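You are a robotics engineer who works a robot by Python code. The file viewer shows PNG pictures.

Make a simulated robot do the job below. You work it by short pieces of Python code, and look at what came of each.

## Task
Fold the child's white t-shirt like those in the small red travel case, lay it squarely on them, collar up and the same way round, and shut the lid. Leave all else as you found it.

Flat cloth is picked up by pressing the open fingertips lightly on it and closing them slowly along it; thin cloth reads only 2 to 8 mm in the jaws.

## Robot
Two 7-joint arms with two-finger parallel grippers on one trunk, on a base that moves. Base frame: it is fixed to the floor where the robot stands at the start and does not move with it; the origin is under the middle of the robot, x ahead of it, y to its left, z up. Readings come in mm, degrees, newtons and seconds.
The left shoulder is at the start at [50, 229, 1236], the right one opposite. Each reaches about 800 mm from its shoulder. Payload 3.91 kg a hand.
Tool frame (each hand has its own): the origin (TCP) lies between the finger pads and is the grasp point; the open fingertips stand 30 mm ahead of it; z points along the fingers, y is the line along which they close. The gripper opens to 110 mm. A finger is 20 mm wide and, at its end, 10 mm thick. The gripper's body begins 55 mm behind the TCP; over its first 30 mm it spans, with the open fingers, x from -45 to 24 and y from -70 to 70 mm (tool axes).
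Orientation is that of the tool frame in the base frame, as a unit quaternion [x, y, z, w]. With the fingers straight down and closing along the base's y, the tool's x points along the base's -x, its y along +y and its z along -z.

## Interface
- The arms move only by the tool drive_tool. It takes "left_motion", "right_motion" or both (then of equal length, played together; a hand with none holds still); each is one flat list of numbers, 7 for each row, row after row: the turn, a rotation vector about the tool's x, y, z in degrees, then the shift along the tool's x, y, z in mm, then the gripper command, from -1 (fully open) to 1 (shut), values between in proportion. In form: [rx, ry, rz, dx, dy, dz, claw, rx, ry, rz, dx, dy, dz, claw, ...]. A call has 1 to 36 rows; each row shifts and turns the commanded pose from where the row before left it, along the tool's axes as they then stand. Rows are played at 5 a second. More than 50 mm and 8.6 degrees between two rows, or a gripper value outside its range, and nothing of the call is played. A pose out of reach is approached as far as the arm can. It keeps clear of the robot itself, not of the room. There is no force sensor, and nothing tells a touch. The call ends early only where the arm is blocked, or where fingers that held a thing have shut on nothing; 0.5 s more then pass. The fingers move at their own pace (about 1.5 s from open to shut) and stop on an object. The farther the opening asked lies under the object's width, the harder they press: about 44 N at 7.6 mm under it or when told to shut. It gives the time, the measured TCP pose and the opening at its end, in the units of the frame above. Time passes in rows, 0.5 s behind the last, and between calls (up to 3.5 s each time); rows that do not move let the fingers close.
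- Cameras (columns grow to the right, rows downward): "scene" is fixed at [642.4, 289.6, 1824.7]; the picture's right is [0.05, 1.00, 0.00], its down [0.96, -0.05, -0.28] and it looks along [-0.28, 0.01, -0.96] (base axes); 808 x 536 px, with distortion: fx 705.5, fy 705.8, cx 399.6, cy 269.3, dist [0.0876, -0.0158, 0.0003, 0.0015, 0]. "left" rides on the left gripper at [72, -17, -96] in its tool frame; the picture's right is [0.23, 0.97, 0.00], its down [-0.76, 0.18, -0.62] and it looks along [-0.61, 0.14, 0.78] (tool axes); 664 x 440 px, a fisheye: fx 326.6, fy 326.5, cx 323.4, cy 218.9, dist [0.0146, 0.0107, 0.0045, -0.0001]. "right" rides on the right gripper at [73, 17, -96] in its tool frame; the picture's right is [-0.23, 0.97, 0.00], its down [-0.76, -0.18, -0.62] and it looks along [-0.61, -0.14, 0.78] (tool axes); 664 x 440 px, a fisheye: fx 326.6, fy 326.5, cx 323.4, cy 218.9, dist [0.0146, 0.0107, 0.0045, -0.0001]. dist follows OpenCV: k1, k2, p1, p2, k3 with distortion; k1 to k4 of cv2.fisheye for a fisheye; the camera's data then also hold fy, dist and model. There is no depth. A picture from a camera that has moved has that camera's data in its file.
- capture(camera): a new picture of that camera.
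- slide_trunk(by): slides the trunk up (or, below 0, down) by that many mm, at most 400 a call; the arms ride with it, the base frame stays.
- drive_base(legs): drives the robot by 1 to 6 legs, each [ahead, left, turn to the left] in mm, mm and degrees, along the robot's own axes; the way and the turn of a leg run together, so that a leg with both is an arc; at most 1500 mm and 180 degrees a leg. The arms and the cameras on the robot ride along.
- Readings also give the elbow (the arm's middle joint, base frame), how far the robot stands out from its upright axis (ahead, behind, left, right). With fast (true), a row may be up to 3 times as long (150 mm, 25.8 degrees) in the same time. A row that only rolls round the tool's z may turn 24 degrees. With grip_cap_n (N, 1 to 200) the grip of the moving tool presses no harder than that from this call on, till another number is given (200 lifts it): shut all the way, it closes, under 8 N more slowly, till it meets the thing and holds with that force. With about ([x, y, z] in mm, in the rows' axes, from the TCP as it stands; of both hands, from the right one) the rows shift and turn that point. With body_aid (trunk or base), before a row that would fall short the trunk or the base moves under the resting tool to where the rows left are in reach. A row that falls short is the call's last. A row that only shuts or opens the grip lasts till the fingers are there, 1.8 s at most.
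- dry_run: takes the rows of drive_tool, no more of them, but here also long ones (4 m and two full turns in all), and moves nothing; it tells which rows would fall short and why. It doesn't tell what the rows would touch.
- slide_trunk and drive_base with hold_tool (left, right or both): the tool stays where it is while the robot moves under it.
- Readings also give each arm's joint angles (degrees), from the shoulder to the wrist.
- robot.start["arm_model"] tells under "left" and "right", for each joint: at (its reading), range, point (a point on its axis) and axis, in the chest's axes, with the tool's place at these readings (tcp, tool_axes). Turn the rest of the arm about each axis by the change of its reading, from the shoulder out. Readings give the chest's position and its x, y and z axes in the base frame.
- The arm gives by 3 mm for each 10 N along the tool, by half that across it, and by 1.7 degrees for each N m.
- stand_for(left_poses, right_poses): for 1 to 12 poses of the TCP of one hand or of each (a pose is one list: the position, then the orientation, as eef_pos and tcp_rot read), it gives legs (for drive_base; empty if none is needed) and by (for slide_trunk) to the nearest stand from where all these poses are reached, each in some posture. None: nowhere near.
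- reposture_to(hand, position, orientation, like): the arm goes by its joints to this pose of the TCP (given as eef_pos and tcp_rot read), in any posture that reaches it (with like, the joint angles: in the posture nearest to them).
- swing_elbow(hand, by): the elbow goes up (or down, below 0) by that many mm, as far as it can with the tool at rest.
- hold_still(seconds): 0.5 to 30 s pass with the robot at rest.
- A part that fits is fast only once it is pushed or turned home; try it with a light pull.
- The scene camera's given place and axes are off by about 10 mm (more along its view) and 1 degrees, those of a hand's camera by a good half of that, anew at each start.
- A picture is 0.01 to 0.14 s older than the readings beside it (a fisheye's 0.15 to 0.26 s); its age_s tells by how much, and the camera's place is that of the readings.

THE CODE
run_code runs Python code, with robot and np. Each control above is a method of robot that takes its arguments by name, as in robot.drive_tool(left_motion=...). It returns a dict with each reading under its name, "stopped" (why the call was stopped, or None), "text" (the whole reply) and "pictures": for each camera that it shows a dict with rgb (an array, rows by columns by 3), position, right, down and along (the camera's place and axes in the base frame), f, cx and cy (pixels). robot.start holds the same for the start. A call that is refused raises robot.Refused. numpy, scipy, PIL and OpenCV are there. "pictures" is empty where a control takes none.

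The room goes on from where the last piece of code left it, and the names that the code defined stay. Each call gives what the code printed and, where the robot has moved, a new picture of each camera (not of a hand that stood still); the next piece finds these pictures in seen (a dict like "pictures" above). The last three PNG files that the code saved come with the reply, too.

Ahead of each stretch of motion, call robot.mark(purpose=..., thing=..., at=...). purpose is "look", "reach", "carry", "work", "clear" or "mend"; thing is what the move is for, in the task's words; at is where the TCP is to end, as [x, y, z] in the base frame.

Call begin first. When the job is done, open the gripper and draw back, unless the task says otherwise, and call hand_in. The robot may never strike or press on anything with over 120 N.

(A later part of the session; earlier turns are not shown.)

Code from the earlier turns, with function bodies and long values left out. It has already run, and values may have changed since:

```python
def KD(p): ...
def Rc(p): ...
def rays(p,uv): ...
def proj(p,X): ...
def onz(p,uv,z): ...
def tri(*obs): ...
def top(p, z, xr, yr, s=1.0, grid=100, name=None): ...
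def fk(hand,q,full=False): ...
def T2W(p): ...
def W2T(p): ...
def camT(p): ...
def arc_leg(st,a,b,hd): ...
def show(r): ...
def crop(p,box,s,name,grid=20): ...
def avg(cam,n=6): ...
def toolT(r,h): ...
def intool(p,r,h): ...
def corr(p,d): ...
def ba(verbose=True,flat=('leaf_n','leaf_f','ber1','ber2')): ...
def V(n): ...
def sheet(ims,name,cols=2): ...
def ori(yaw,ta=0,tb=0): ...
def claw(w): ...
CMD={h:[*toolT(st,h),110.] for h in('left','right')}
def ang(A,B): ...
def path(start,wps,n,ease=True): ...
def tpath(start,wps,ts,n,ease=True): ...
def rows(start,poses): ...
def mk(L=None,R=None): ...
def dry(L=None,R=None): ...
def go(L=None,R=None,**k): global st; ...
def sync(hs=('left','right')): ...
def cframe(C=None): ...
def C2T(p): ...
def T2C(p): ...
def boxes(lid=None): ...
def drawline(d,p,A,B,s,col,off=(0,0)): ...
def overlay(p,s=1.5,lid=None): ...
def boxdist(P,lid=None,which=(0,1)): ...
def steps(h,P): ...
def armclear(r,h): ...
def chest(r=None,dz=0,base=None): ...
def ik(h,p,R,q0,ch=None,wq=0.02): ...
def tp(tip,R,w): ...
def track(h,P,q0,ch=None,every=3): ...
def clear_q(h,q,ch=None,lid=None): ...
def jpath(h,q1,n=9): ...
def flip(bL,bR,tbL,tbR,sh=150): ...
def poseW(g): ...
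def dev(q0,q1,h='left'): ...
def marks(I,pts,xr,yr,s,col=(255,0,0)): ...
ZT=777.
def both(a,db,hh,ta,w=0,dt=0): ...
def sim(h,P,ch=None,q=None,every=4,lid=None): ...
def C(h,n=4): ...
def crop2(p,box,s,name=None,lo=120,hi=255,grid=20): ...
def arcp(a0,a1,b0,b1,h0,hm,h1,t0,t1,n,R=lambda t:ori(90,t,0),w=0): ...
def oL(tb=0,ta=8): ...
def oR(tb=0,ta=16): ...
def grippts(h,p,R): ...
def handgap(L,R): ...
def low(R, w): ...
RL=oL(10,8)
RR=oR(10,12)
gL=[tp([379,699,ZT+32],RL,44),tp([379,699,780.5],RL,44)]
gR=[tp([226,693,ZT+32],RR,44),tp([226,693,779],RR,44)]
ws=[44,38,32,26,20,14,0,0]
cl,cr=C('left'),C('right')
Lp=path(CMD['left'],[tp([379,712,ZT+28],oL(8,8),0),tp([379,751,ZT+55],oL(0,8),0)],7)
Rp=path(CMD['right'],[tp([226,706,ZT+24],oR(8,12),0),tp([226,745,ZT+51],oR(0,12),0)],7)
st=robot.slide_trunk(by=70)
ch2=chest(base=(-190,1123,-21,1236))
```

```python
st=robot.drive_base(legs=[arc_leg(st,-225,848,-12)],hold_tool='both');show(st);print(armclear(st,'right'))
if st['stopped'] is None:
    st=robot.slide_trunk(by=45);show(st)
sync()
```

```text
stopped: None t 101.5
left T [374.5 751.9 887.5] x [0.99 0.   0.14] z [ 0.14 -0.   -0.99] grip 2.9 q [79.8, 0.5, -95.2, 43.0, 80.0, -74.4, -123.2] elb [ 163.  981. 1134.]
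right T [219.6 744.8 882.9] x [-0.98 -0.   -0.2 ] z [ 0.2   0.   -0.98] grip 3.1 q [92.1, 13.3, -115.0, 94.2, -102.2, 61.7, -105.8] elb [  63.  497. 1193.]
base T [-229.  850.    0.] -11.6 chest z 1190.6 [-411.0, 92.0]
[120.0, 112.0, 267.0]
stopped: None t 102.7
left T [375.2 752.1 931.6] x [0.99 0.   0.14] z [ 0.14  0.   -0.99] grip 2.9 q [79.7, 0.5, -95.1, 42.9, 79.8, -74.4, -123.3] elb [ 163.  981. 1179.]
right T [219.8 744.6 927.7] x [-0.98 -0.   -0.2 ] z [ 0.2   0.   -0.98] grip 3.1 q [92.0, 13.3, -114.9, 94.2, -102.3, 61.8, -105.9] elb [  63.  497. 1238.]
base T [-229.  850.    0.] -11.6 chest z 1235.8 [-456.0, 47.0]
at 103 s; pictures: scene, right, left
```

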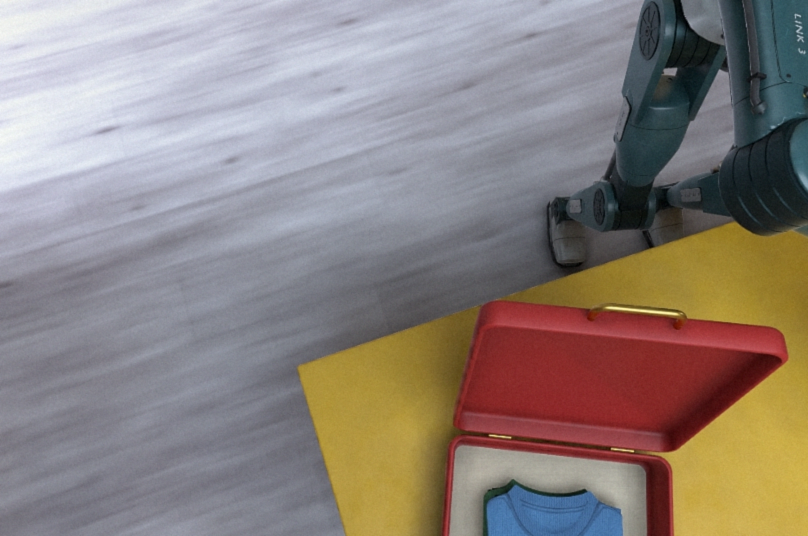

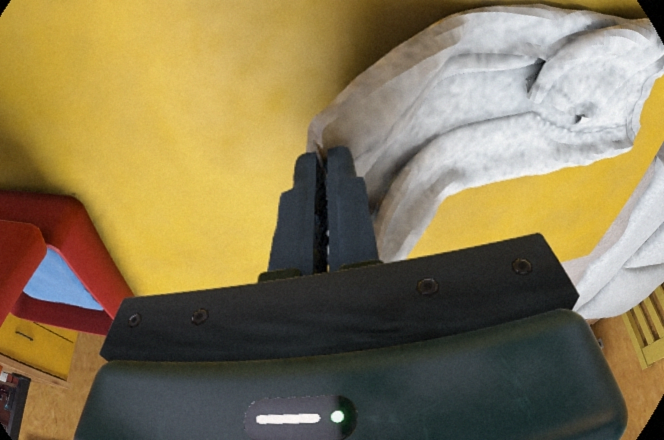

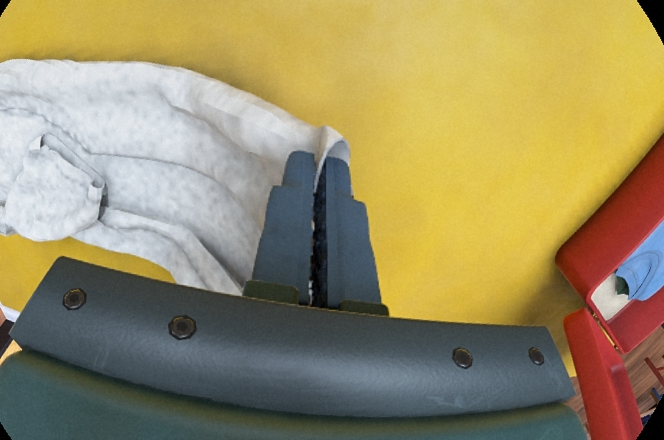

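```python
cl,cr=C('left'),C('right')
sheet([top(cl,792,(150,450),(700,1200),2.6,50),top(cr,792,(150,450),(700,1200),2.6,50)],'a.png',1)
```

```text
at 103 s; pictures: a.png
```

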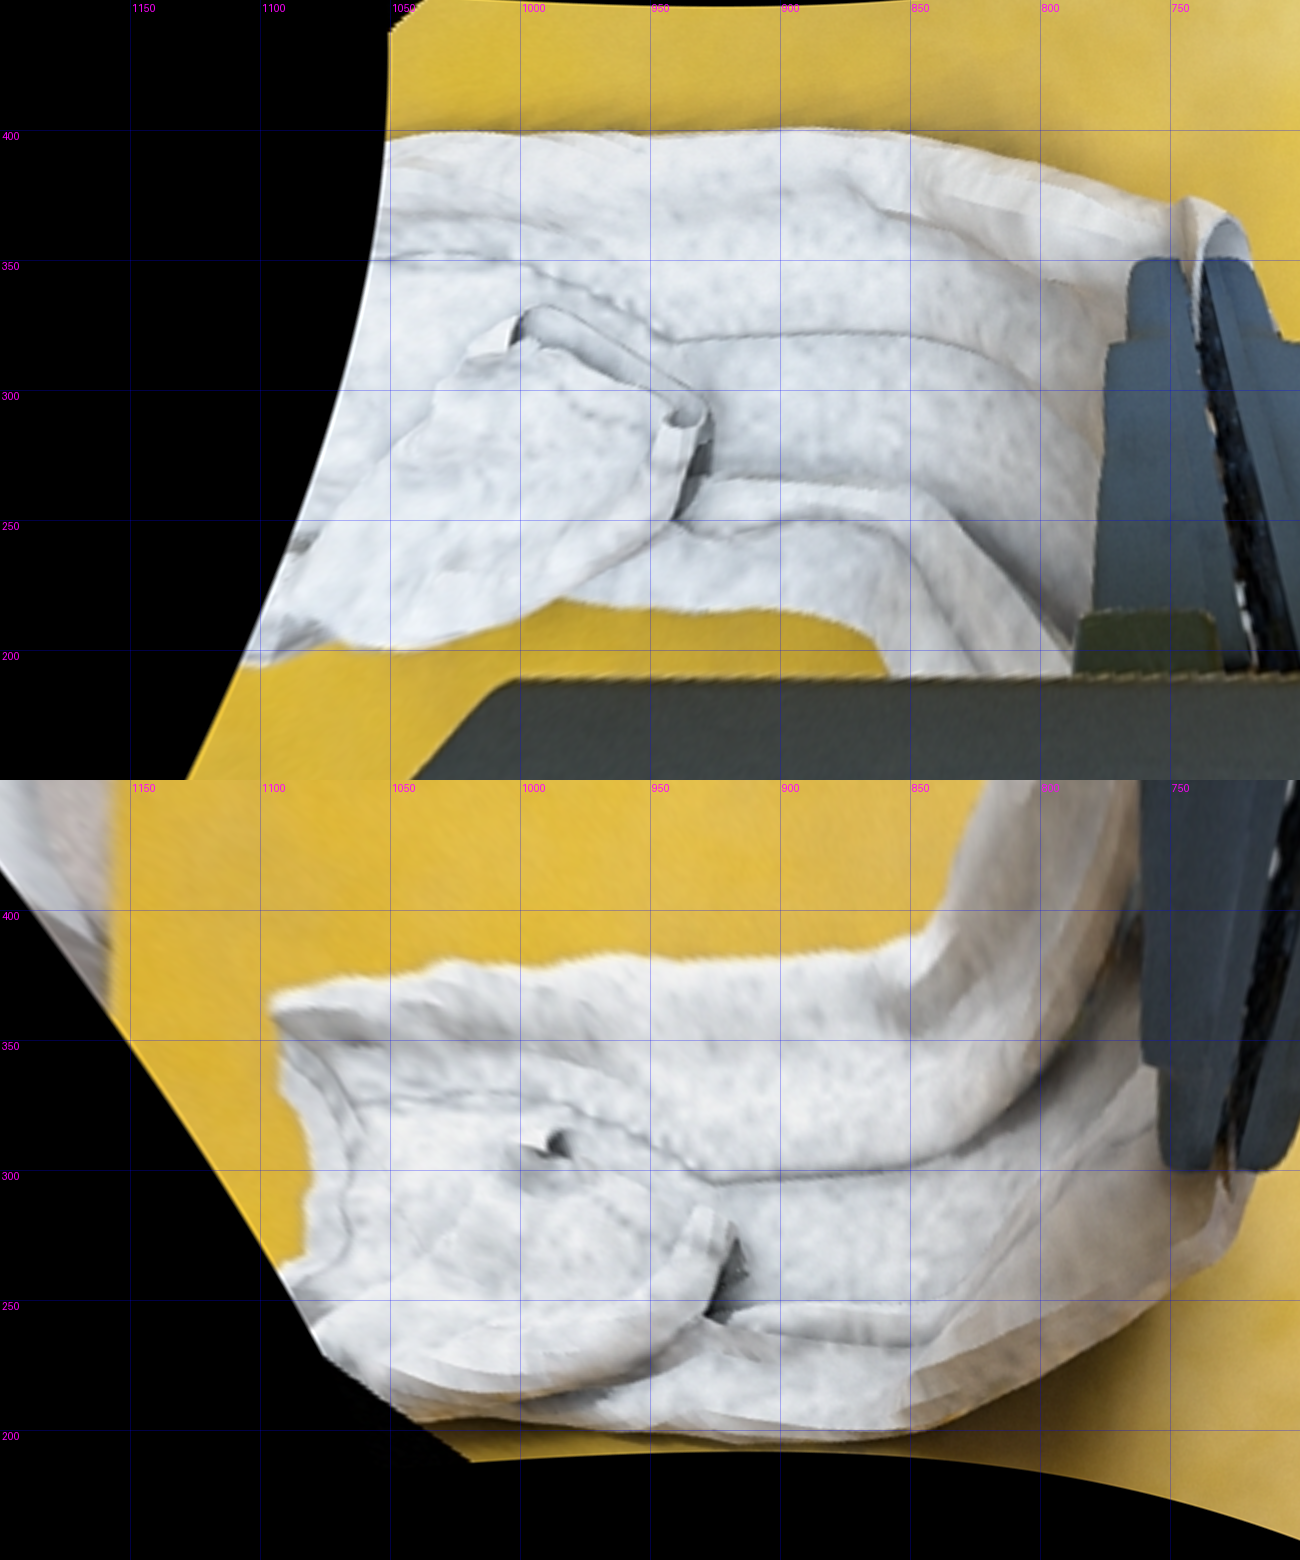

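```python
st=robot.drive_base(legs=[arc_leg(st,-229,1112,-11.6)]);show(st);sync()
cl,cr=C('left'),C('right')
sheet([top(cl,792,(150,450),(800,1200),2.6,50),top(cr,792,(150,450),(800,1200),2.6,50)],'a.png',1)
```

```text
stopped: stopped in leg 1: the robot was blocked (the scanner: something stands in the base's way); the commanded pose is now the measured one t 108.6
left T [375.1 889.7 932.1] x [0.99 0.   0.14] z [ 0.14 -0.   -0.99] grip 2.9 q [79.7, 0.5, -95.1, 43.1, 79.8, -74.4, -123.1] elb [ 163. 1119. 1179.]
right T [220.1 882.2 928.4] x [-0.98 -0.   -0.2 ] z [ 0.2   0.   -0.98] grip 3.1 q [92.0, 13.3, -114.8, 94.3, -102.3, 61.8, -105.9] elb [  63.  636. 1238.]
base T [-228.  981.    0.] -11.7 chest z 1236.0 [-456.0, 47.0]
at 109 s; pictures: scene, right, left, a.png
```

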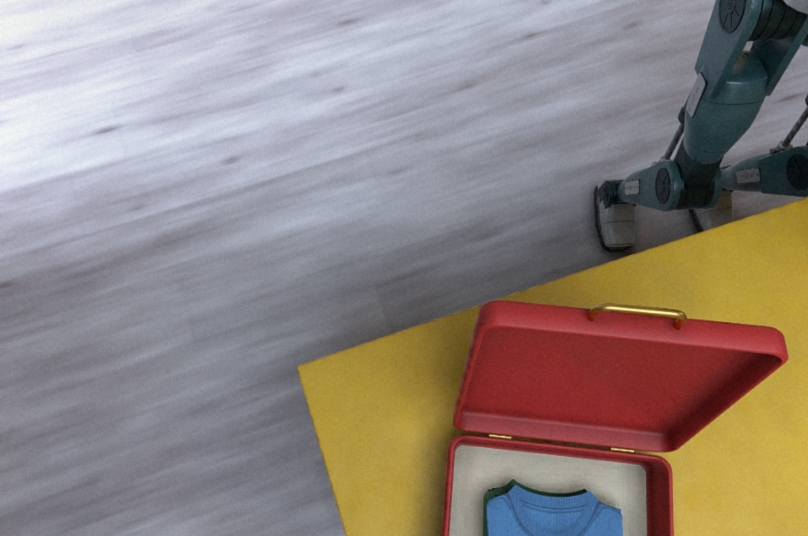

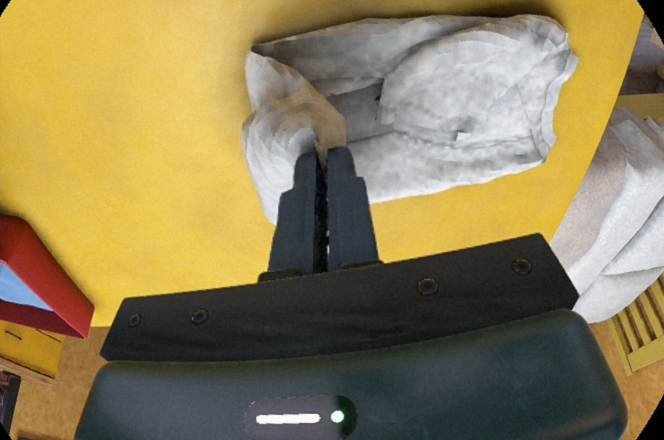

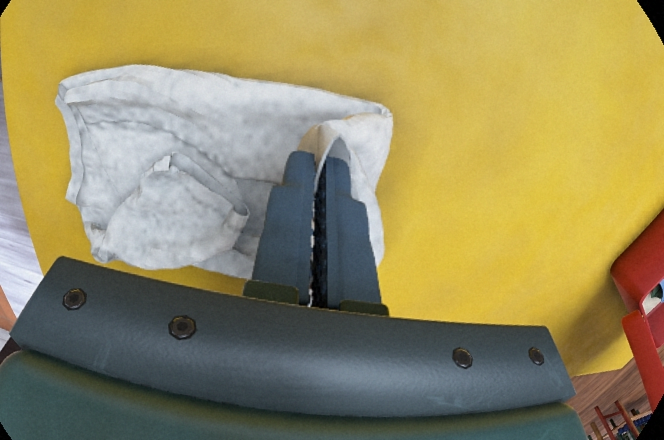

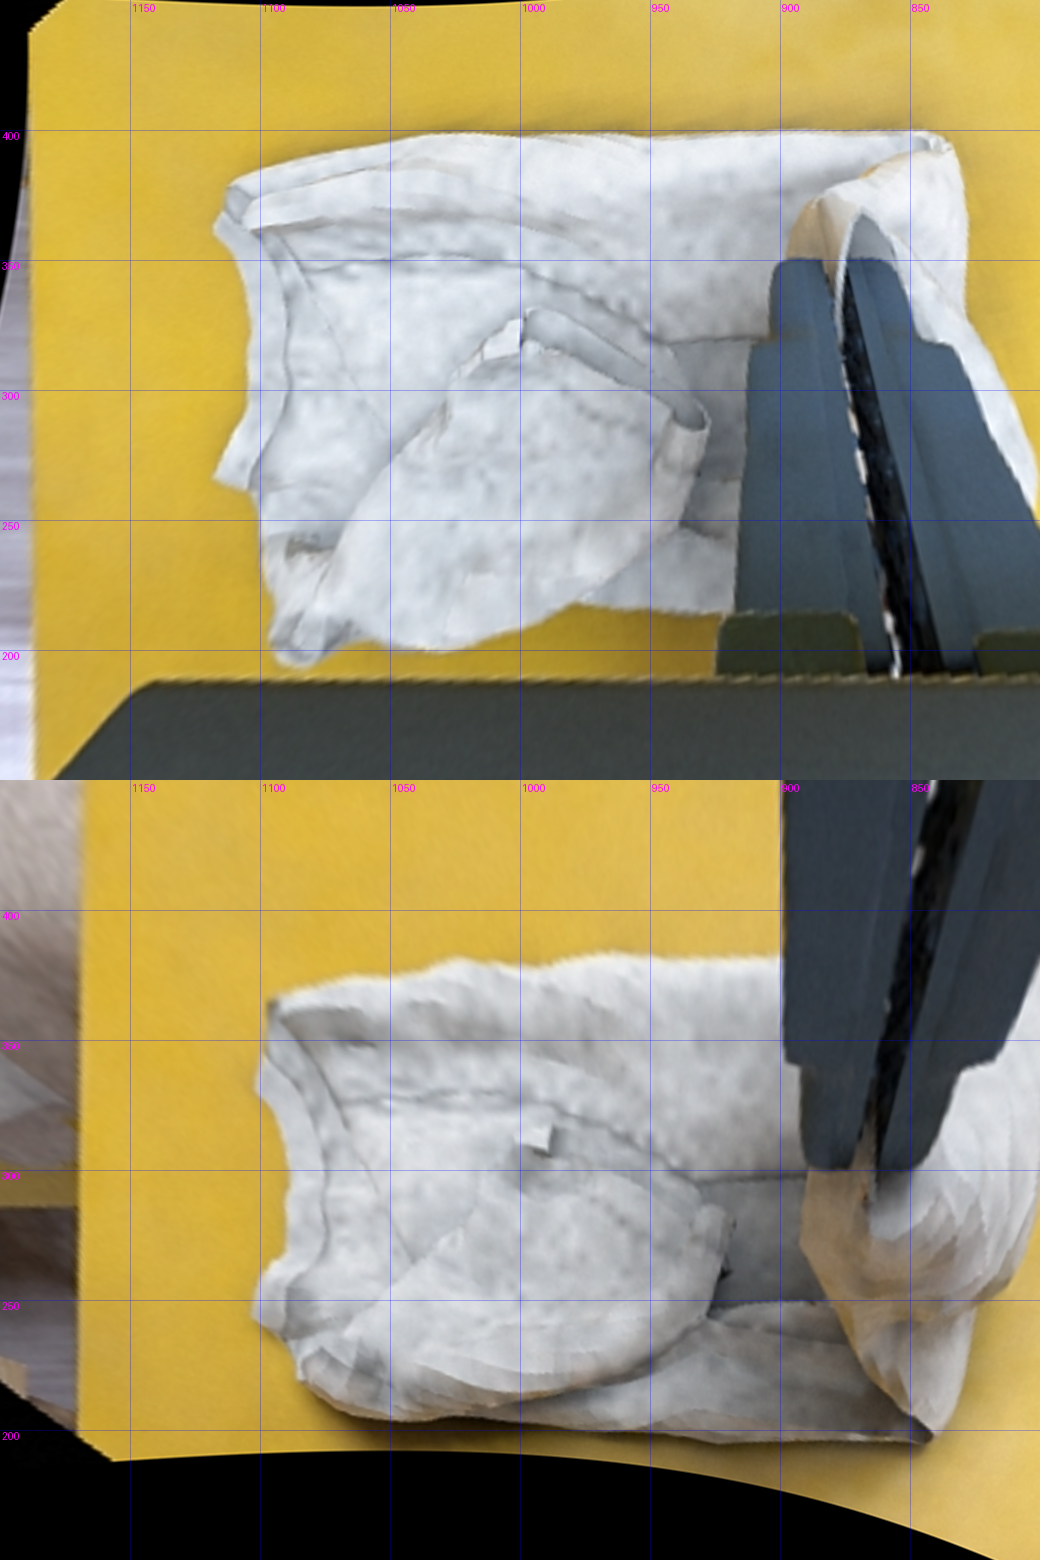

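```python
print('L',onz(cl,[(55,101),(66,197),(60,82)],783).round(),'R',onz(cr,[(578,59),(557,133)],783).round())
def oLR(b,hh,tb,w,aL=379,aR=226,db=6): return tp([aL,b+db,ZT+hh+4],oL(tb,8),w),tp([aR,b,ZT+hh],oR(tb,12),w)
W=[oLR(960,122,-4,0),oLR(1035,88,-10,0),oLR(1075,45,-12,0)]
Lp=path(CMD['left'],[w[0] for w in W],12);Rp=path(CMD['right'],[w[1] for w in W],12)
W2=[oLR(1100,42,-4,24),oLR(1125,45,3,26),oLR(1130,100,5,26)]
sim('left',Lp+[w[0] for w in W2],every=3);sim('right',Rp+[w[1] for w in W2],every=1)
dry(Lp+[w[0] for w in W2],Rp+[w[1] for w in W2]);
```

```text
L [[ 360. 1125.  783.]
 [ 261. 1124.  783.]
 [ 378. 1118.  783.]] R [[ 249. 1111.  783.]
 [ 334. 1110.  783.]]
  l [375. 925. 933.] [  80.   10.  -95.   54.   80.  -73. -121.] 0.0 [ 173. 1168. 1180.] [685.0, 480.0, 480.0]
  l [ 375. 1000.  925.] [  78.   25.  -94.   69.   80.  -68. -122.] 0.0 [ 169. 1253. 1176.] [761.0, 565.0, 558.0]
  l [ 375. 1065.  883.] [  73.   35.  -93.   72.   81.  -60. -130.] 0.0 [ 149. 1307. 1156.] [782.0, 643.0, 622.0]
  l [ 375. 1087.  855.] [  69.   37.  -93.   70.   82.  -56. -134.] 0.0 [ 141. 1317. 1144.] [783.0, 669.0, 645.0]
  l [ 375. 1133.  911.] [  79.   39.  -98.   76.   75.  -72. -128.] 0.0 [ 148. 1324. 1185.] [784.0, 658.0, 658.0]
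left min clear 450.0 max err 0
  r [220. 890. 928.] [  92.   12. -115.   94. -102.   62. -105.] 0.0 [  67.  643. 1238.] [215.0, 215.0, 410.0]
  r [220. 902. 928.] [  92.   10. -114.   92. -102.   63. -104.] 0.0 [  70.  654. 1237.] [221.0, 221.0, 423.0]
  r [220. 918. 928.] [  92.    7. -114.   91. -102.   64. -103.] 0.0 [  75.  670. 1236.] [231.0, 231.0, 441.0]
  r [220. 939. 928.] [  91.    2. -114.   88. -101.   66. -102.] 0.0 [  80.  692. 1234.] [246.0, 246.0, 466.0]
  r [220. 965. 928.] [  90.   -3. -113.   84. -100.   68. -101.] 0.0 [  84.  719. 1231.] [267.0, 267.0, 496.0]
  r [220. 993. 921.] [  89.   -9. -114.   78. -100.   70. -101.] 0.0 [  85.  753. 1223.] [295.0, 295.0, 530.0]
  r [ 220. 1021.  907.] [  86.  -16. -115.   70. -100.   72. -102.] 0.0 [  82.  789. 1209.] [326.0, 326.0, 559.0]
  r [ 220. 1043.  892.] [  82.  -21. -115.   62. -101.   73. -104.] 0.0 [  75.  819. 1191.] [353.0, 353.0, 582.0]
  r [ 220. 1059.  878.] [  62.  -21.  -91.   56. -132.   88. -113.] 1.0 [  47.  826. 1106.] [369.0, 369.0, 598.0]
  r [ 220. 1069.  866.] [  60.  -21.  -90.   56. -135.   87. -114.] 9.6 [  41.  827. 1094.] [373.0, 373.0, 605.0]
  r [ 220. 1076.  857.] [  58.  -21.  -90.   56. -137.   85. -113.] 15.4 [  37.  828. 1089.] [376.0, 376.0, 610.0]
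  r [ 220. 1081.  851.] [  58.  -21.  -90.   55. -138.   84. -114.] 19.5 [  35.  829. 1084.] [378.0, 378.0, 613.0]
  r [ 220. 1102.  848.] [  58.  -21.  -90.   55. -135.   77. -112.] 16.8 [  35.  829. 1085.] [378.0, 378.0, 618.0]
  r [ 220. 1123.  851.] [  58.  -21.  -90.   55. -132.   71. -111.] 15.9 [  35.  828. 1086.] [377.0, 377.0, 617.0]
  r [ 220. 1127.  906.] [  66.  -21.  -90.   60. -124.   75. -108.] 9.6 [  53.  825. 1119.] [364.0, 364.0, 617.0]
right min clear 215.0 max err 19.5
right hand would fall short: row 10, 11, 12, 13, 14, 15 (row 10: joint 2 at its end (1 is at the shoulder); short by 8.0 mm and 0.0 degrees; no clear posture reaches the last pose from here; it does with the base 100.0 mm ahead and 0.0 to the left; it does with the tool turned by [14.0, 4.0, 3.0] degrees about the base axes; with body_aid the robot looks for a place from which the rows are in reach)
at 109 s; pictures: scene
```

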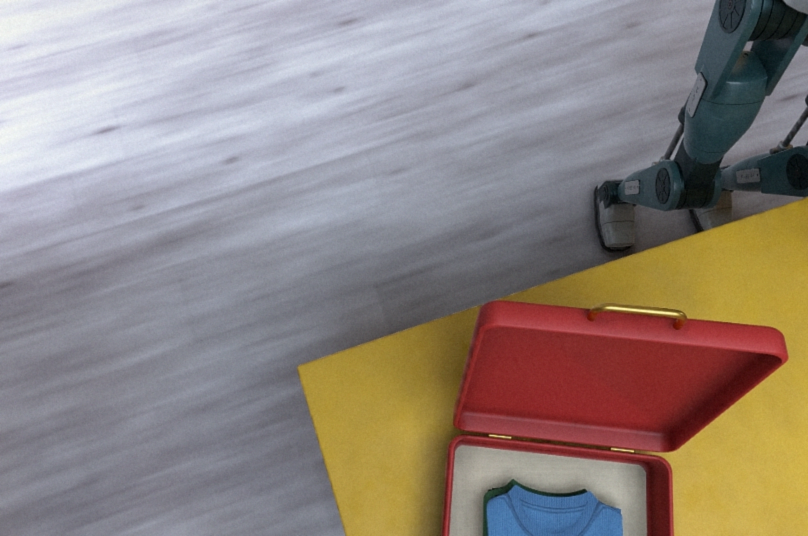

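```python
W=[oLR(990,112,-6,0)]
Lp=path(CMD['left'],[w[0] for w in W],6);Rp=path(CMD['right'],[w[1] for w in W],6)
go(Lp,Rp)
st=robot.drive_base(legs=[arc_leg(st,-228,981,0)],hold_tool='both');show(st);sync()
W=[oLR(1040,85,-14,0),oLR(1076,46,-18,0)]
Lp=path(CMD['left'],[w[0] for w in W],8);Rp=path(CMD['right'],[w[1] for w in W],8)
W2=[oLR(1100,42,-12,24),oLR(1125,45,-5,26),oLR(1130,100,0,26)]
sim('left',Lp+[w[0] for w in W2],every=4);sim('right',Rp+[w[1] for w in W2],every=4)
dry(Lp+[w[0] for w in W2],Rp+[w[1] for w in W2]);
```

```text
left err [-0.1  0.9 -0. ] 0.2
right err [-0.1  0.5  0. ] 0.2
stopped: None t 110.2
left T [ 374.7 1000.   922.5] x [0.99 0.02 0.14] z [ 0.14 -0.1  -0.99] grip 2.9 q [78.3, 25.1, -93.9, 68.2, 79.9, -68.5, -122.5] elb [ 169. 1252. 1175.]
right T [219.7 993.5 918.2] x [-0.98 -0.02 -0.21] z [ 0.21 -0.1  -0.97] grip 3.1 q [88.5, -8.7, -113.5, 77.7, -100.3, 69.8, -101.3] elb [  85.  752. 1219.]
base T [-228.  981.    0.] -11.7 chest z 1234.7 [-456.0, 47.0]
stopped: None t 112.8
left T [ 374.7 1001.   923. ] x [0.99 0.02 0.14] z [ 0.14 -0.1  -0.99] grip 2.9 q [77.8, 3.6, -93.1, 47.6, 81.8, -69.3, -134.1] elb [ 126. 1214. 1169.]
right T [219.9 994.4 917.8] x [-0.98 -0.02 -0.21] z [ 0.21 -0.1  -0.97] grip 3.1 q [90.9, 5.1, -115.8, 89.8, -102.2, 69.5, -91.3] elb [ 134.  747. 1232.]
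base T [-229.  982.    0.] 0.2 chest z 1235.9 [-456.0, 47.0]
  l [ 375. 1051.  896.] [  73.   14.  -90.   54.   85.  -62. -140.] 0.0 [ 115. 1272. 1148.] [786.0, 639.0, 609.0]
  l [ 375. 1091.  855.] [  68.   19.  -87.   51.   88.  -57. -150.] 0.0 [ 100. 1294. 1124.] [801.0, 693.0, 650.0]
  l [ 375. 1136.  911.] [  78.   21.  -95.   60.   79.  -70. -139.] 0.0 [ 112. 1306. 1172.] [806.0, 676.0, 676.0]
left min clear 566.0 max err 0
  r [ 220. 1045.  892.] [  86.  -10. -117.   72. -100.   76.  -94.] 0.0 [ 124.  826. 1205.] [351.0, 352.0, 585.0]
  r [ 220. 1085.  851.] [  75.  -21. -116.   52. -105.   80. -101.] 0.0 [  94.  884. 1154.] [398.0, 409.0, 629.0]
  r [ 220. 1130.  906.] [  81.  -14. -107.   64. -105.   71.  -96.] 0.0 [ 114.  851. 1182.] [372.0, 375.0, 649.0]
right min clear 288.0 max err 0
every row is in reach
at 113 s; pictures: scene, right, left
```

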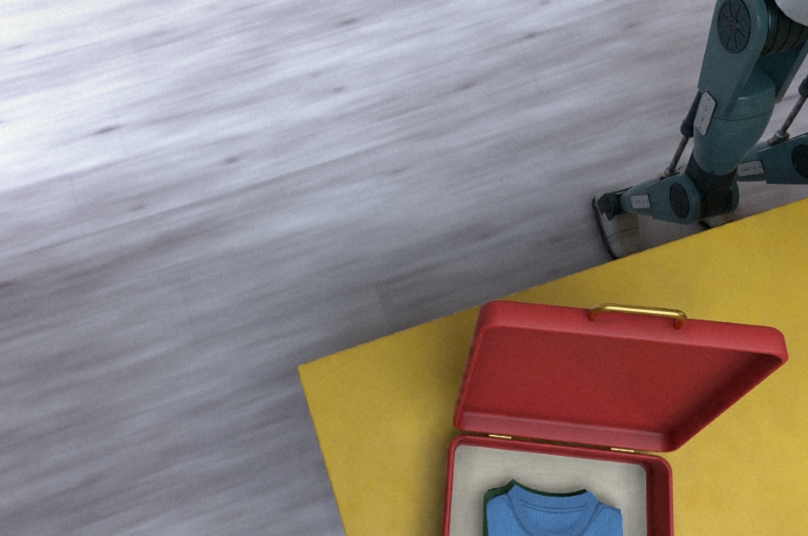

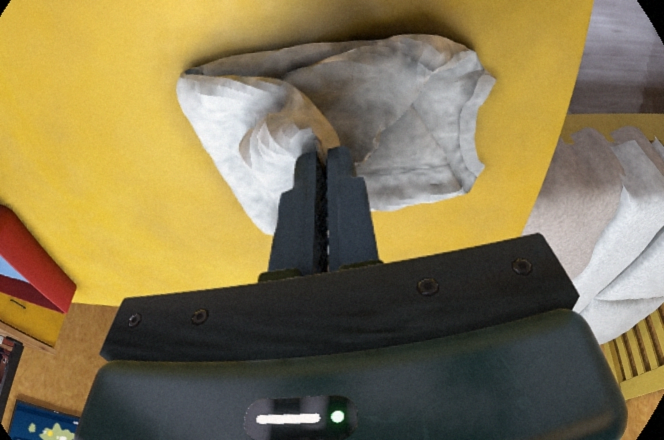

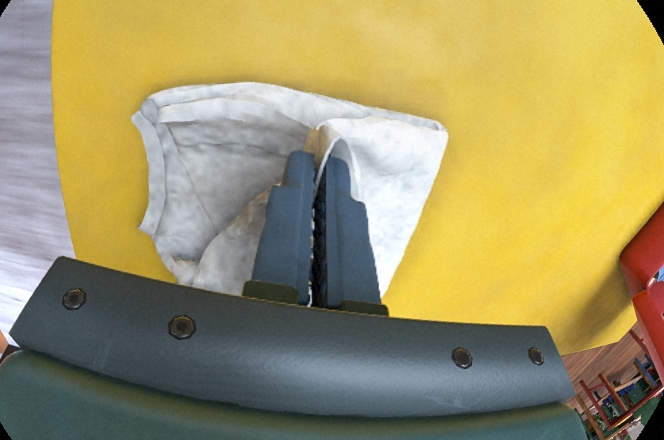

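```python
W=[oLR(1040,85,-14,0,376),oLR(1072,46,-18,0,374,db=8)]
Lp=path(CMD['left'],[w[0] for w in W],8);Rp=path(CMD['right'],[w[1] for w in W],8)
go(Lp,Rp)
cl,cr=C('left'),C('right')
sheet([top(cl,800,(150,450),(800,1200),2.6,50),top(cr,800,(150,450),(800,1200),2.6,50)],'a.png',1)
```

```text
left err [ 0.2  0.3 -0.2] 0.2
right err [ 0.2 -0.1  0.1] 0.1
stopped: None t 115.2
left T [ 370.  1089.5  855.1] x [0.99 0.04 0.13] z [ 0.14 -0.3  -0.94] grip 2.9 q [67.4, 19.4, -86.7, 53.5, 86.4, -57.4, -147.9] elb [  99. 1298. 1122.]
right T [ 220. 1081.  851.] x [-0.98 -0.06 -0.2 ] z [ 0.21 -0.3  -0.93] grip 2.9 q [75.1, -20.1, -116.3, 52.9, -105.0, 80.1, -100.8] elb [  96.  880. 1154.]
base T [-229.  982.    0.] 0.2 chest z 1236.1 [-456.0, 47.0]
at 118 s; pictures: scene, right, left, a.png
```

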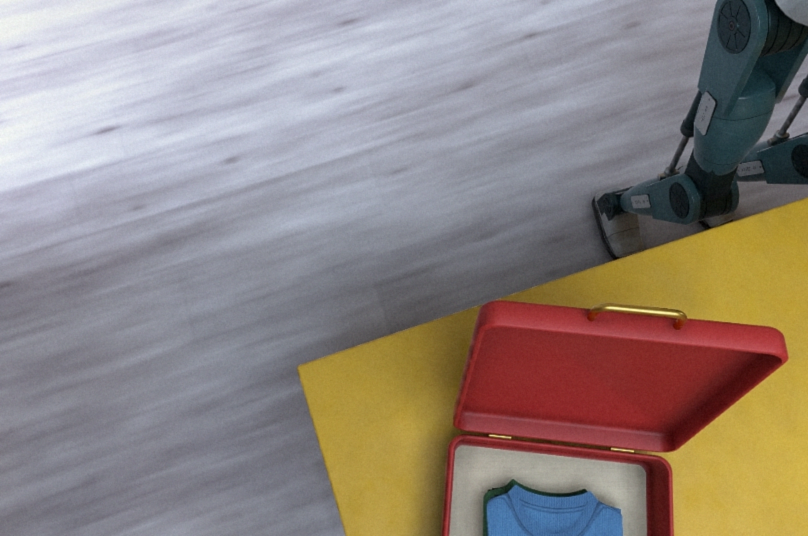

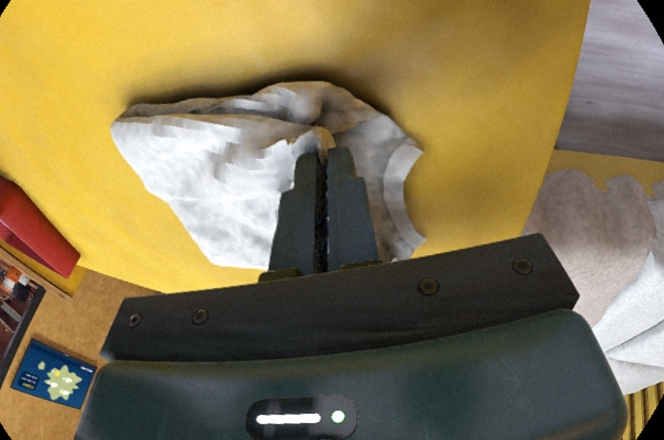

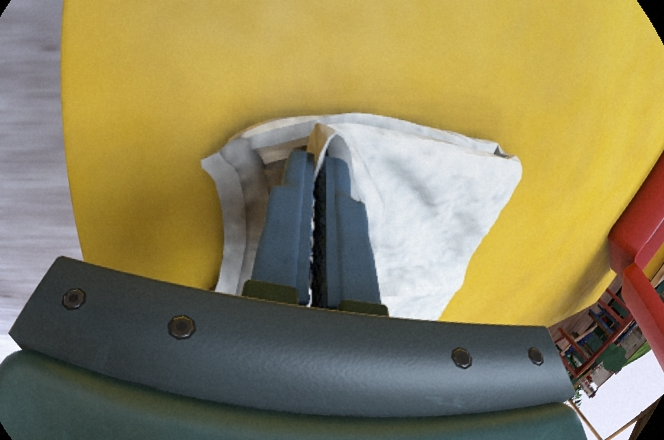

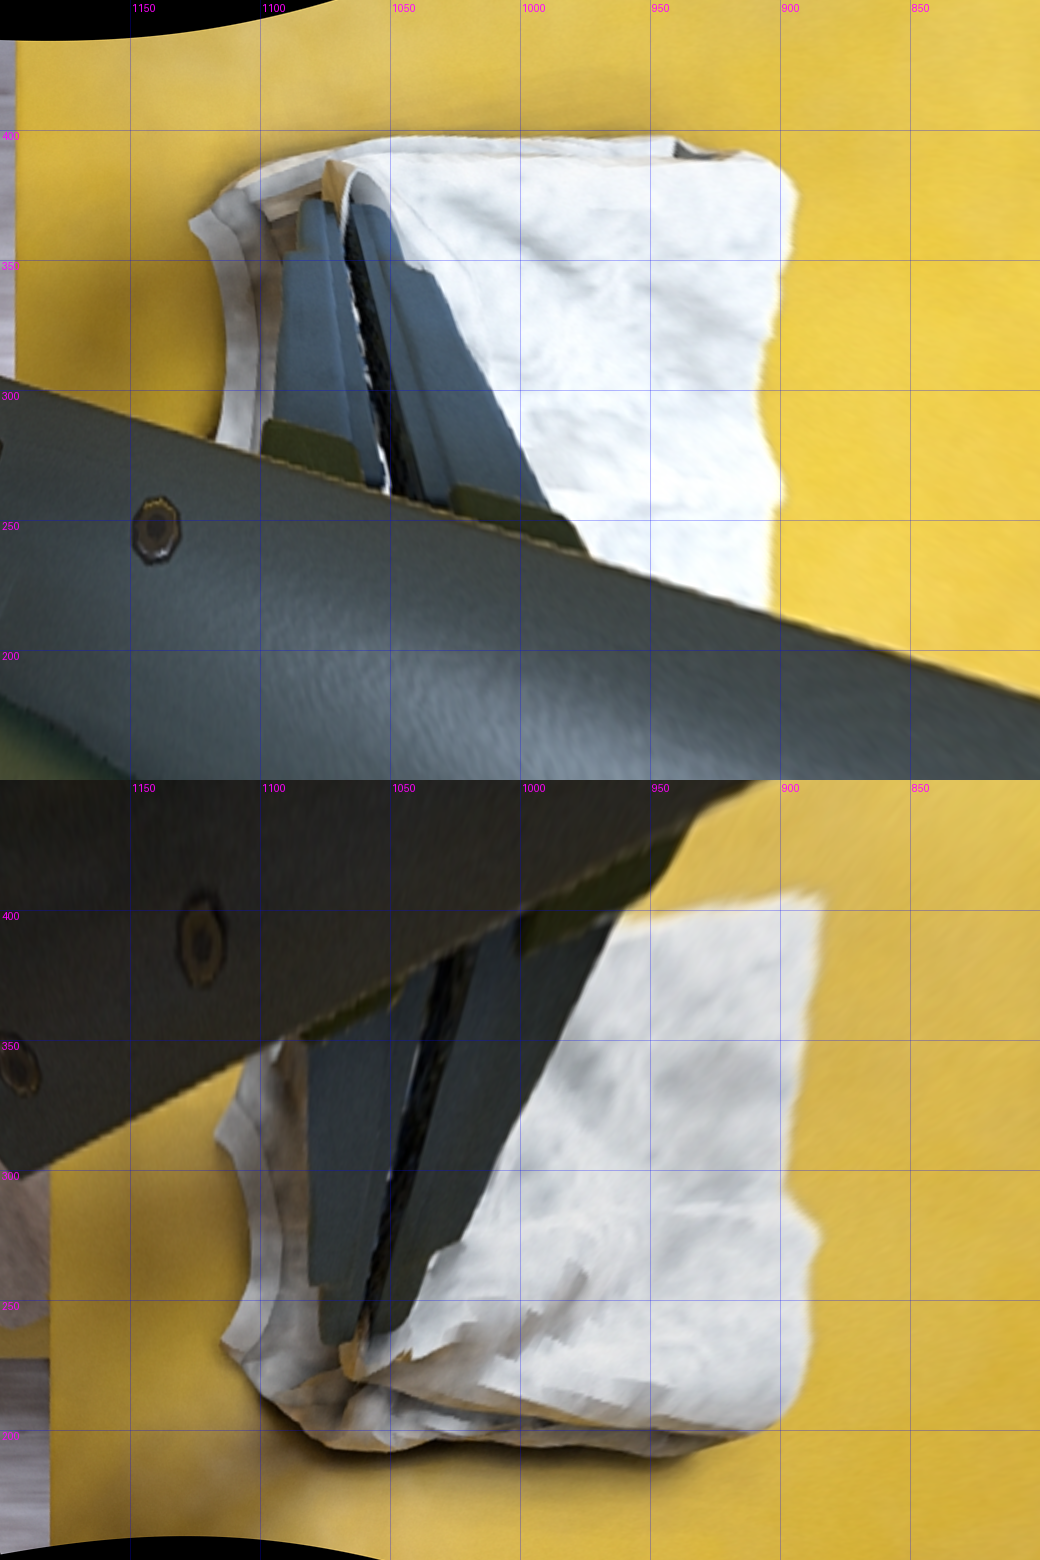

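```python
W2=[oLR(1074,42,-18,0,374,db=8),oLR(1078,42,-17,16,374,db=8),oLR(1090,42,-14,22,374,db=8),oLR(1106,43,-10,24,374,db=8),oLR(1122,46,-5,26,374,db=8),oLR(1132,58,-1,28,374,db=8),oLR(1128,85,2,32,374,db=8)]
Lp=[w[0] for w in W2];Rp=[w[1] for w in W2]
W3=[oLR(1090,135,3,44,376,db=8),oLR(1020,150,3,56,378,db=8)]
Lp+=path(Lp[-1],[w[0] for w in W3],7);Rp+=path(Rp[-1],[w[1] for w in W3],7)
print(steps('left',Lp),steps('right',Rp));dry(Lp,Rp)
robot.mark(purpose='clear',thing="child's white t-shirt",at=T2W(Lp[-1][0]).round().tolist())
go(Lp,Rp)
cl,cr=C('left'),C('right')
sheet([top(cl,805,(150,450),(850,1180),2.4,50),top(cr,805,(150,450),(850,1180),2.4,50)],'a.png',2)
```

```text
(np.float64(5.0), np.float64(27.6)) (np.float64(5.0), np.float64(27.5))
every row is in reach
left err [ 0.4 -0.4  0.2] 0.3
right err [-0.1 -0.3  0.2] 0.2
stopped: None t 124.3
left T [ 374.2 1026.1  960.9] x [ 0.99 -0.    0.14] z [ 0.14  0.05 -0.99] grip 56.1 q [82.5, 4.7, -94.3, 51.1, 79.3, -78.1, -131.8] elb [ 130. 1220. 1194.]
right T [ 219.7 1018.1  956.5] x [-0.98  0.01 -0.21] z [ 0.21  0.05 -0.98] grip 54.2 q [88.9, 9.6, -105.8, 93.5, -104.7, 70.4, -91.4] elb [ 133.  723. 1225.]
base T [-229.  982.    0.] 0.2 chest z 1236.1 [-456.0, 47.0]
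at 124 s; pictures: scene, right, left, a.png
```

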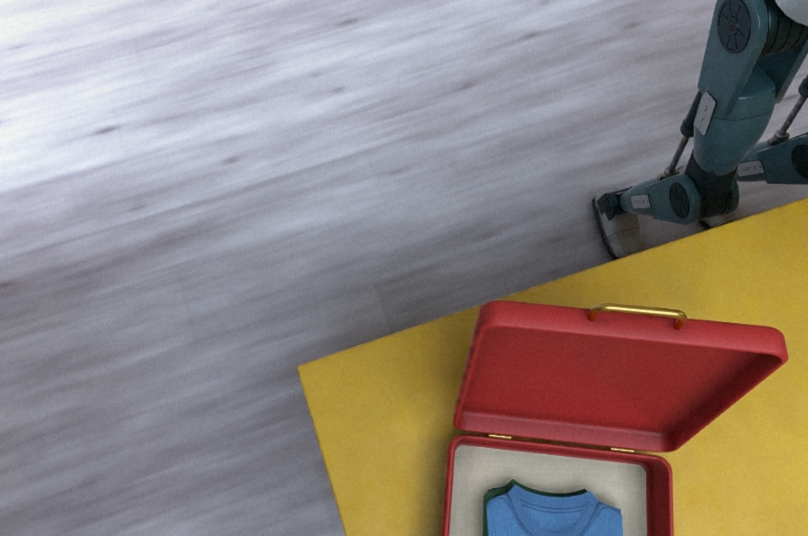

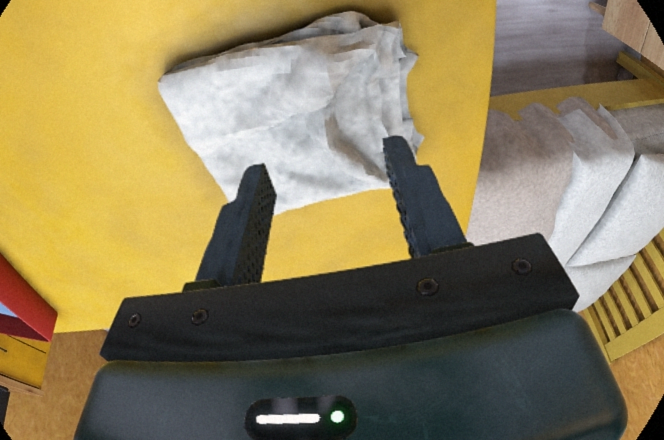

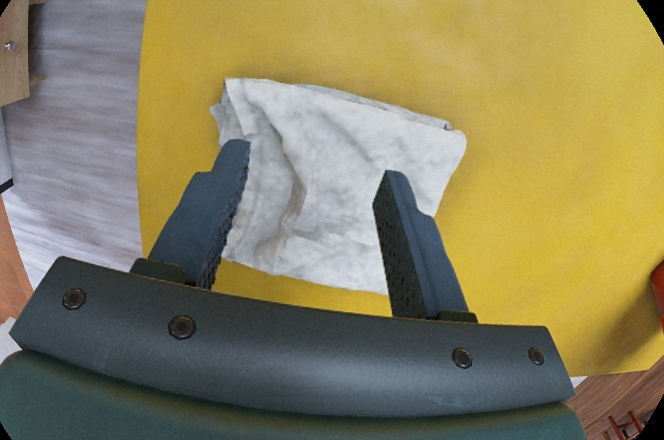

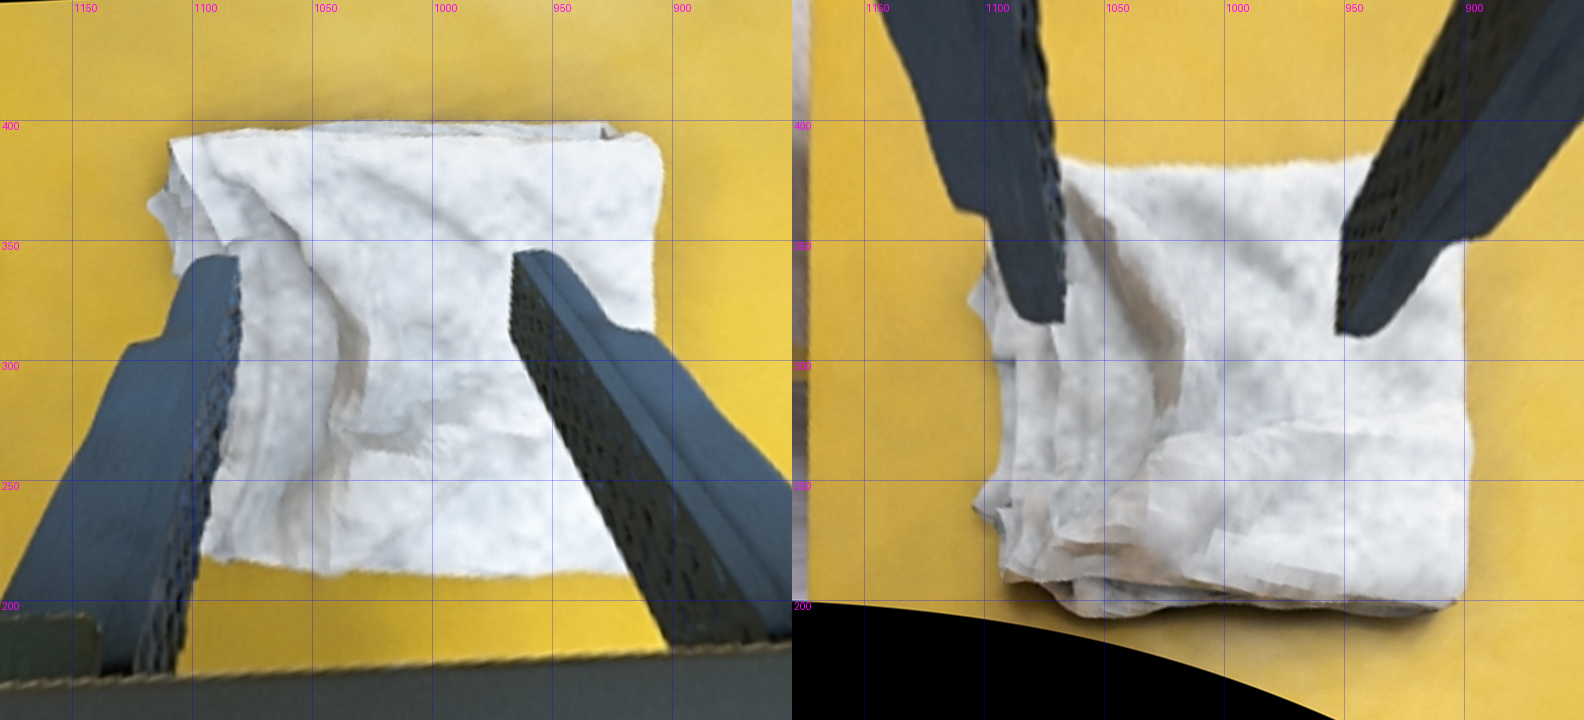

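```python
sheet([top(V(n),0,(-900,1700),(-1500,700),0.33,200) for n in('R0','R2','L0','S')],'a.png',2)
sheet([crop2(cl,(180,50,500,320),2.4,None,40),crop2(cr,(130,0,450,270),2.4,None,40)],'b.png')
```

```text
at 124 s; pictures: a.png, b.png
```

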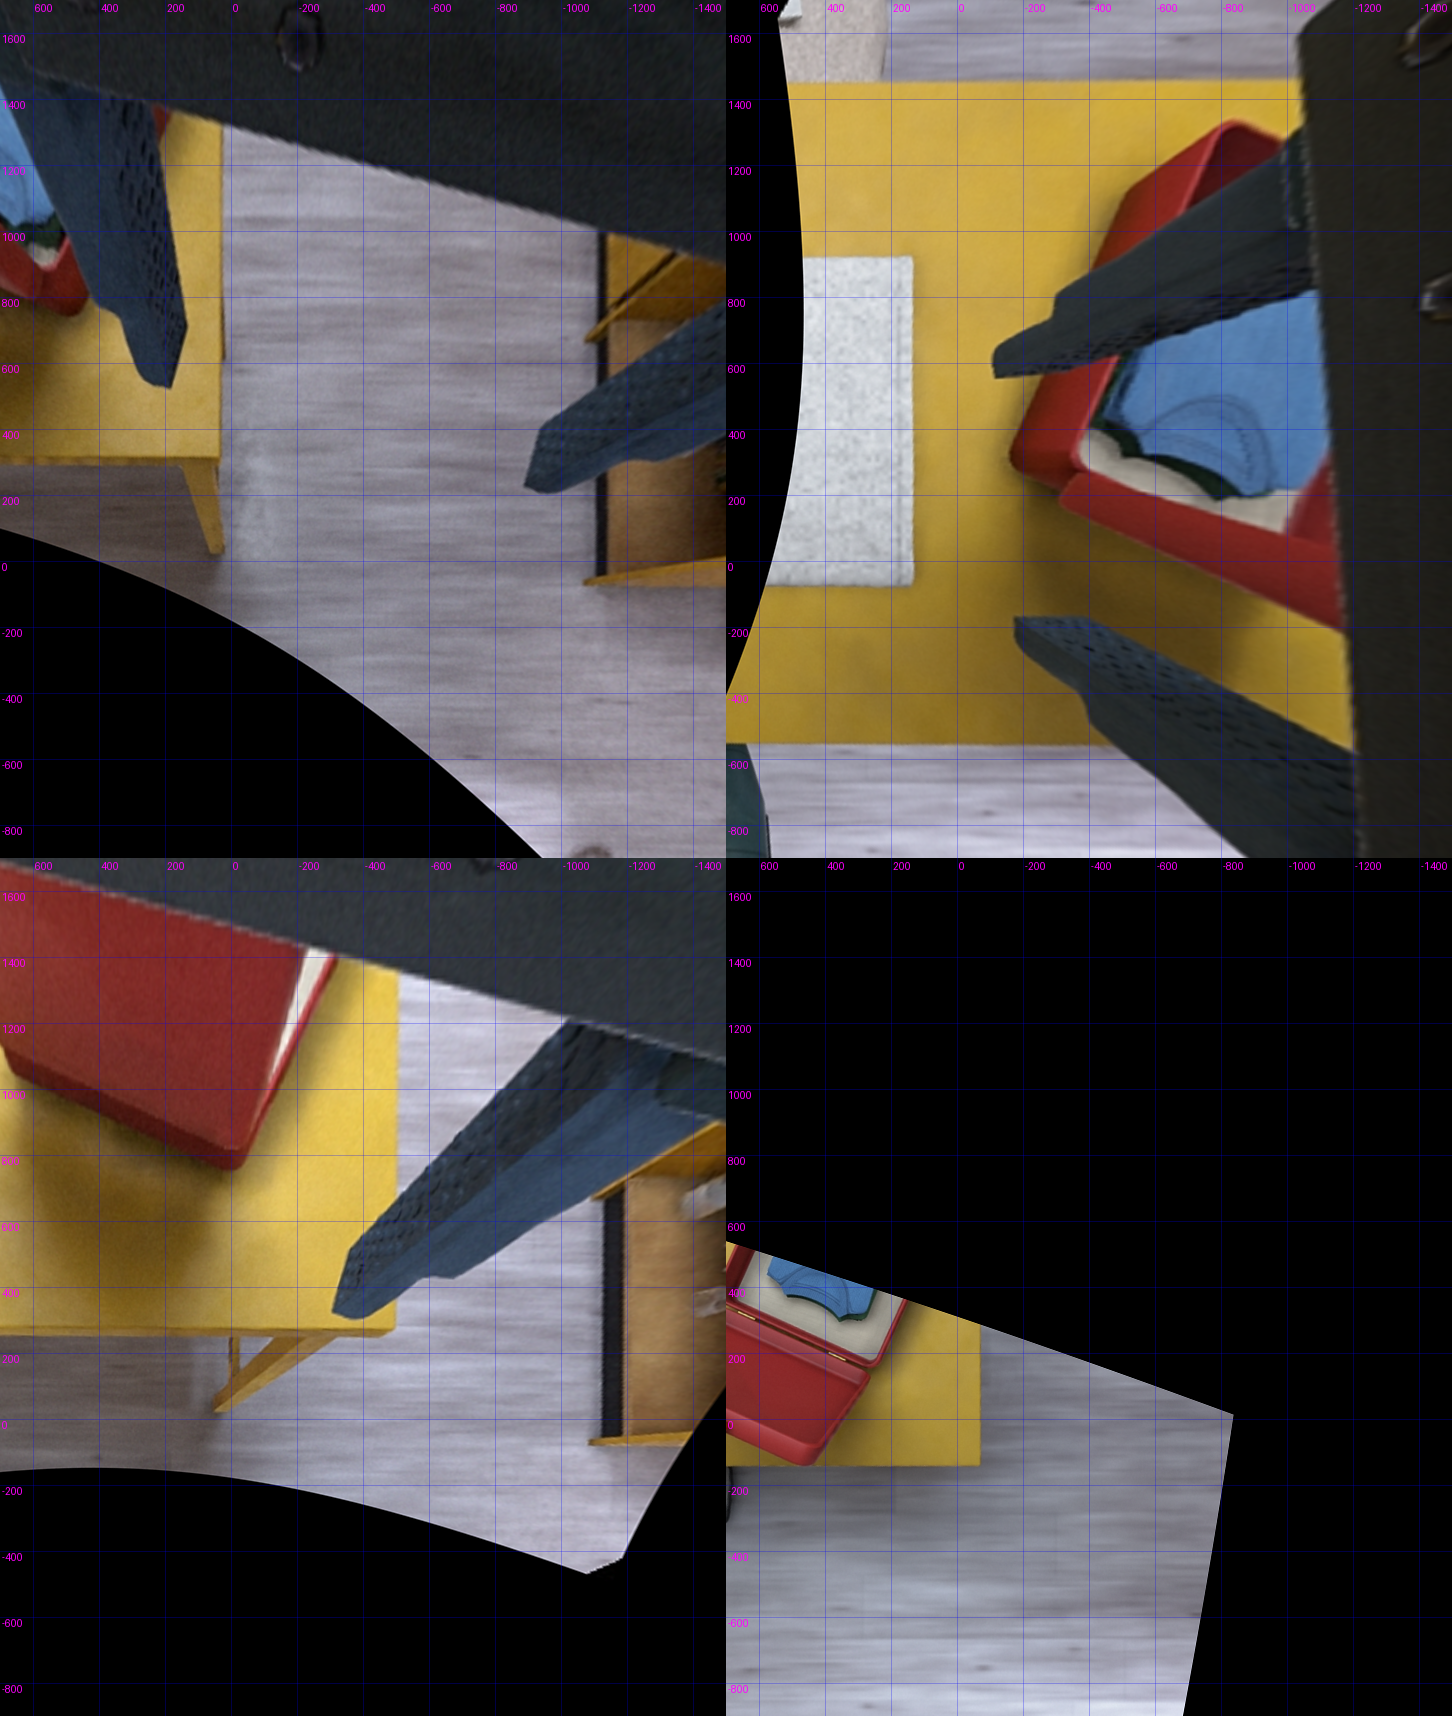

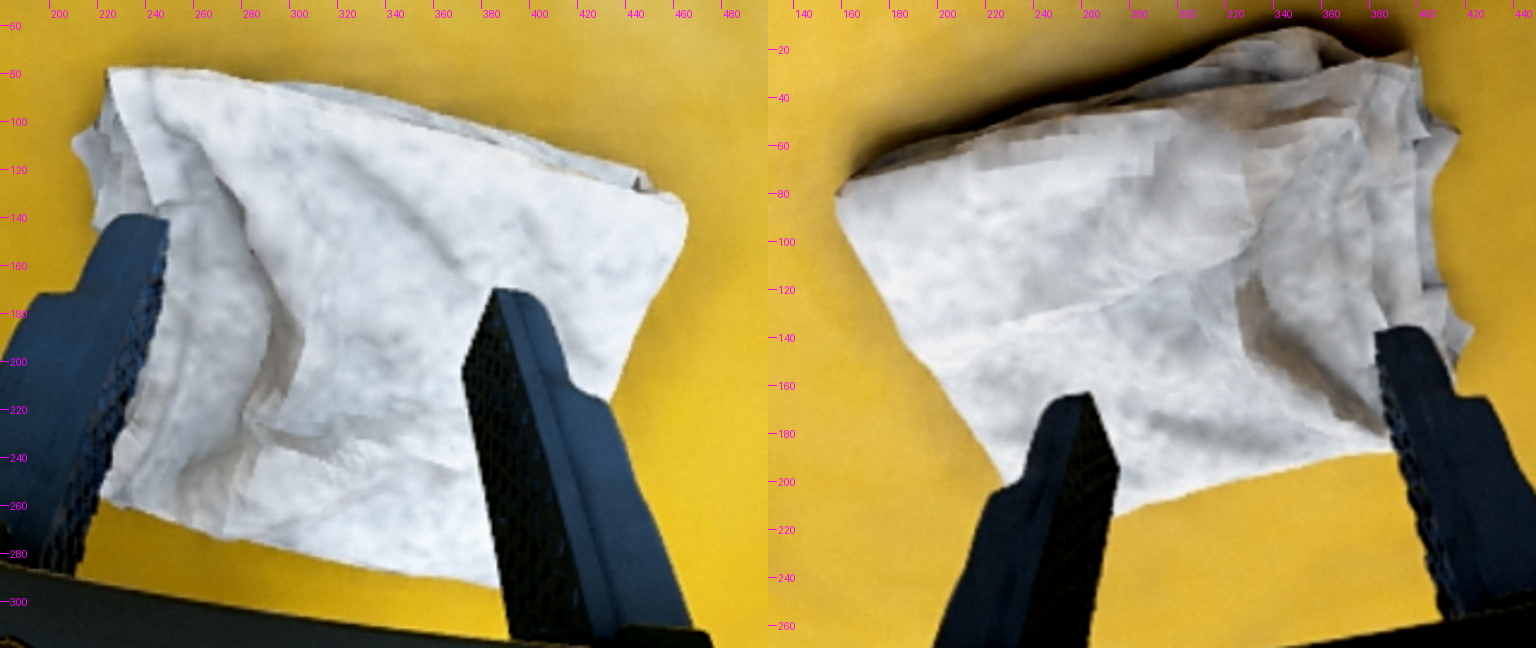

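```python
robot.mark(purpose='reach',thing="child's white t-shirt",at=T2W([374,915,815]).round().tolist())
st=robot.drive_base(legs=[arc_leg(st,-228,900,-8)]);show(st)
st=robot.slide_trunk(by=-45);show(st);sync()
cl2,cr2=C('left'),C('right')
sheet([top(cl2,800,(150,450),(850,1180),2.4,50),top(cr2,800,(150,450),(850,1180),2.4,50)],'a.png',2)
```

```text
stopped: None t 126.0
left T [374.6 859.2 960.9] x [ 0.98 -0.14  0.14] z [ 0.14  0.03 -0.99] grip 56.1 q [82.5, 4.7, -94.3, 51.2, 79.3, -78.1, -131.7] elb [ 161. 1086. 1194.]
right T [220.6 873.  956.2] x [-0.97  0.15 -0.21] z [ 0.22  0.02 -0.98] grip 54.2 q [88.9, 9.5, -105.8, 93.4, -104.6, 70.4, -91.5] elb [  92.  594. 1225.]
base T [-226.  901.    0.] -7.8 chest z 1236.3 [-456.0, 47.0]
stopped: None t 127.1
left T [374.7 859.2 917. ] x [ 0.98 -0.14  0.14] z [ 0.15  0.03 -0.99] grip 56.1 q [82.7, 4.8, -94.3, 51.4, 79.4, -78.3, -131.7] elb [ 161. 1086. 1149.]
right T [220.5 873.2 912.3] x [-0.97  0.15 -0.21] z [ 0.22  0.02 -0.98] grip 54.2 q [89.1, 9.5, -105.7, 93.5, -104.4, 70.6, -91.5] elb [  92.  594. 1180.]
base T [-226.  901.    0.] -7.8 chest z 1189.8 [-411.0, 92.0]
at 127 s; pictures: scene, right, left, a.png
```

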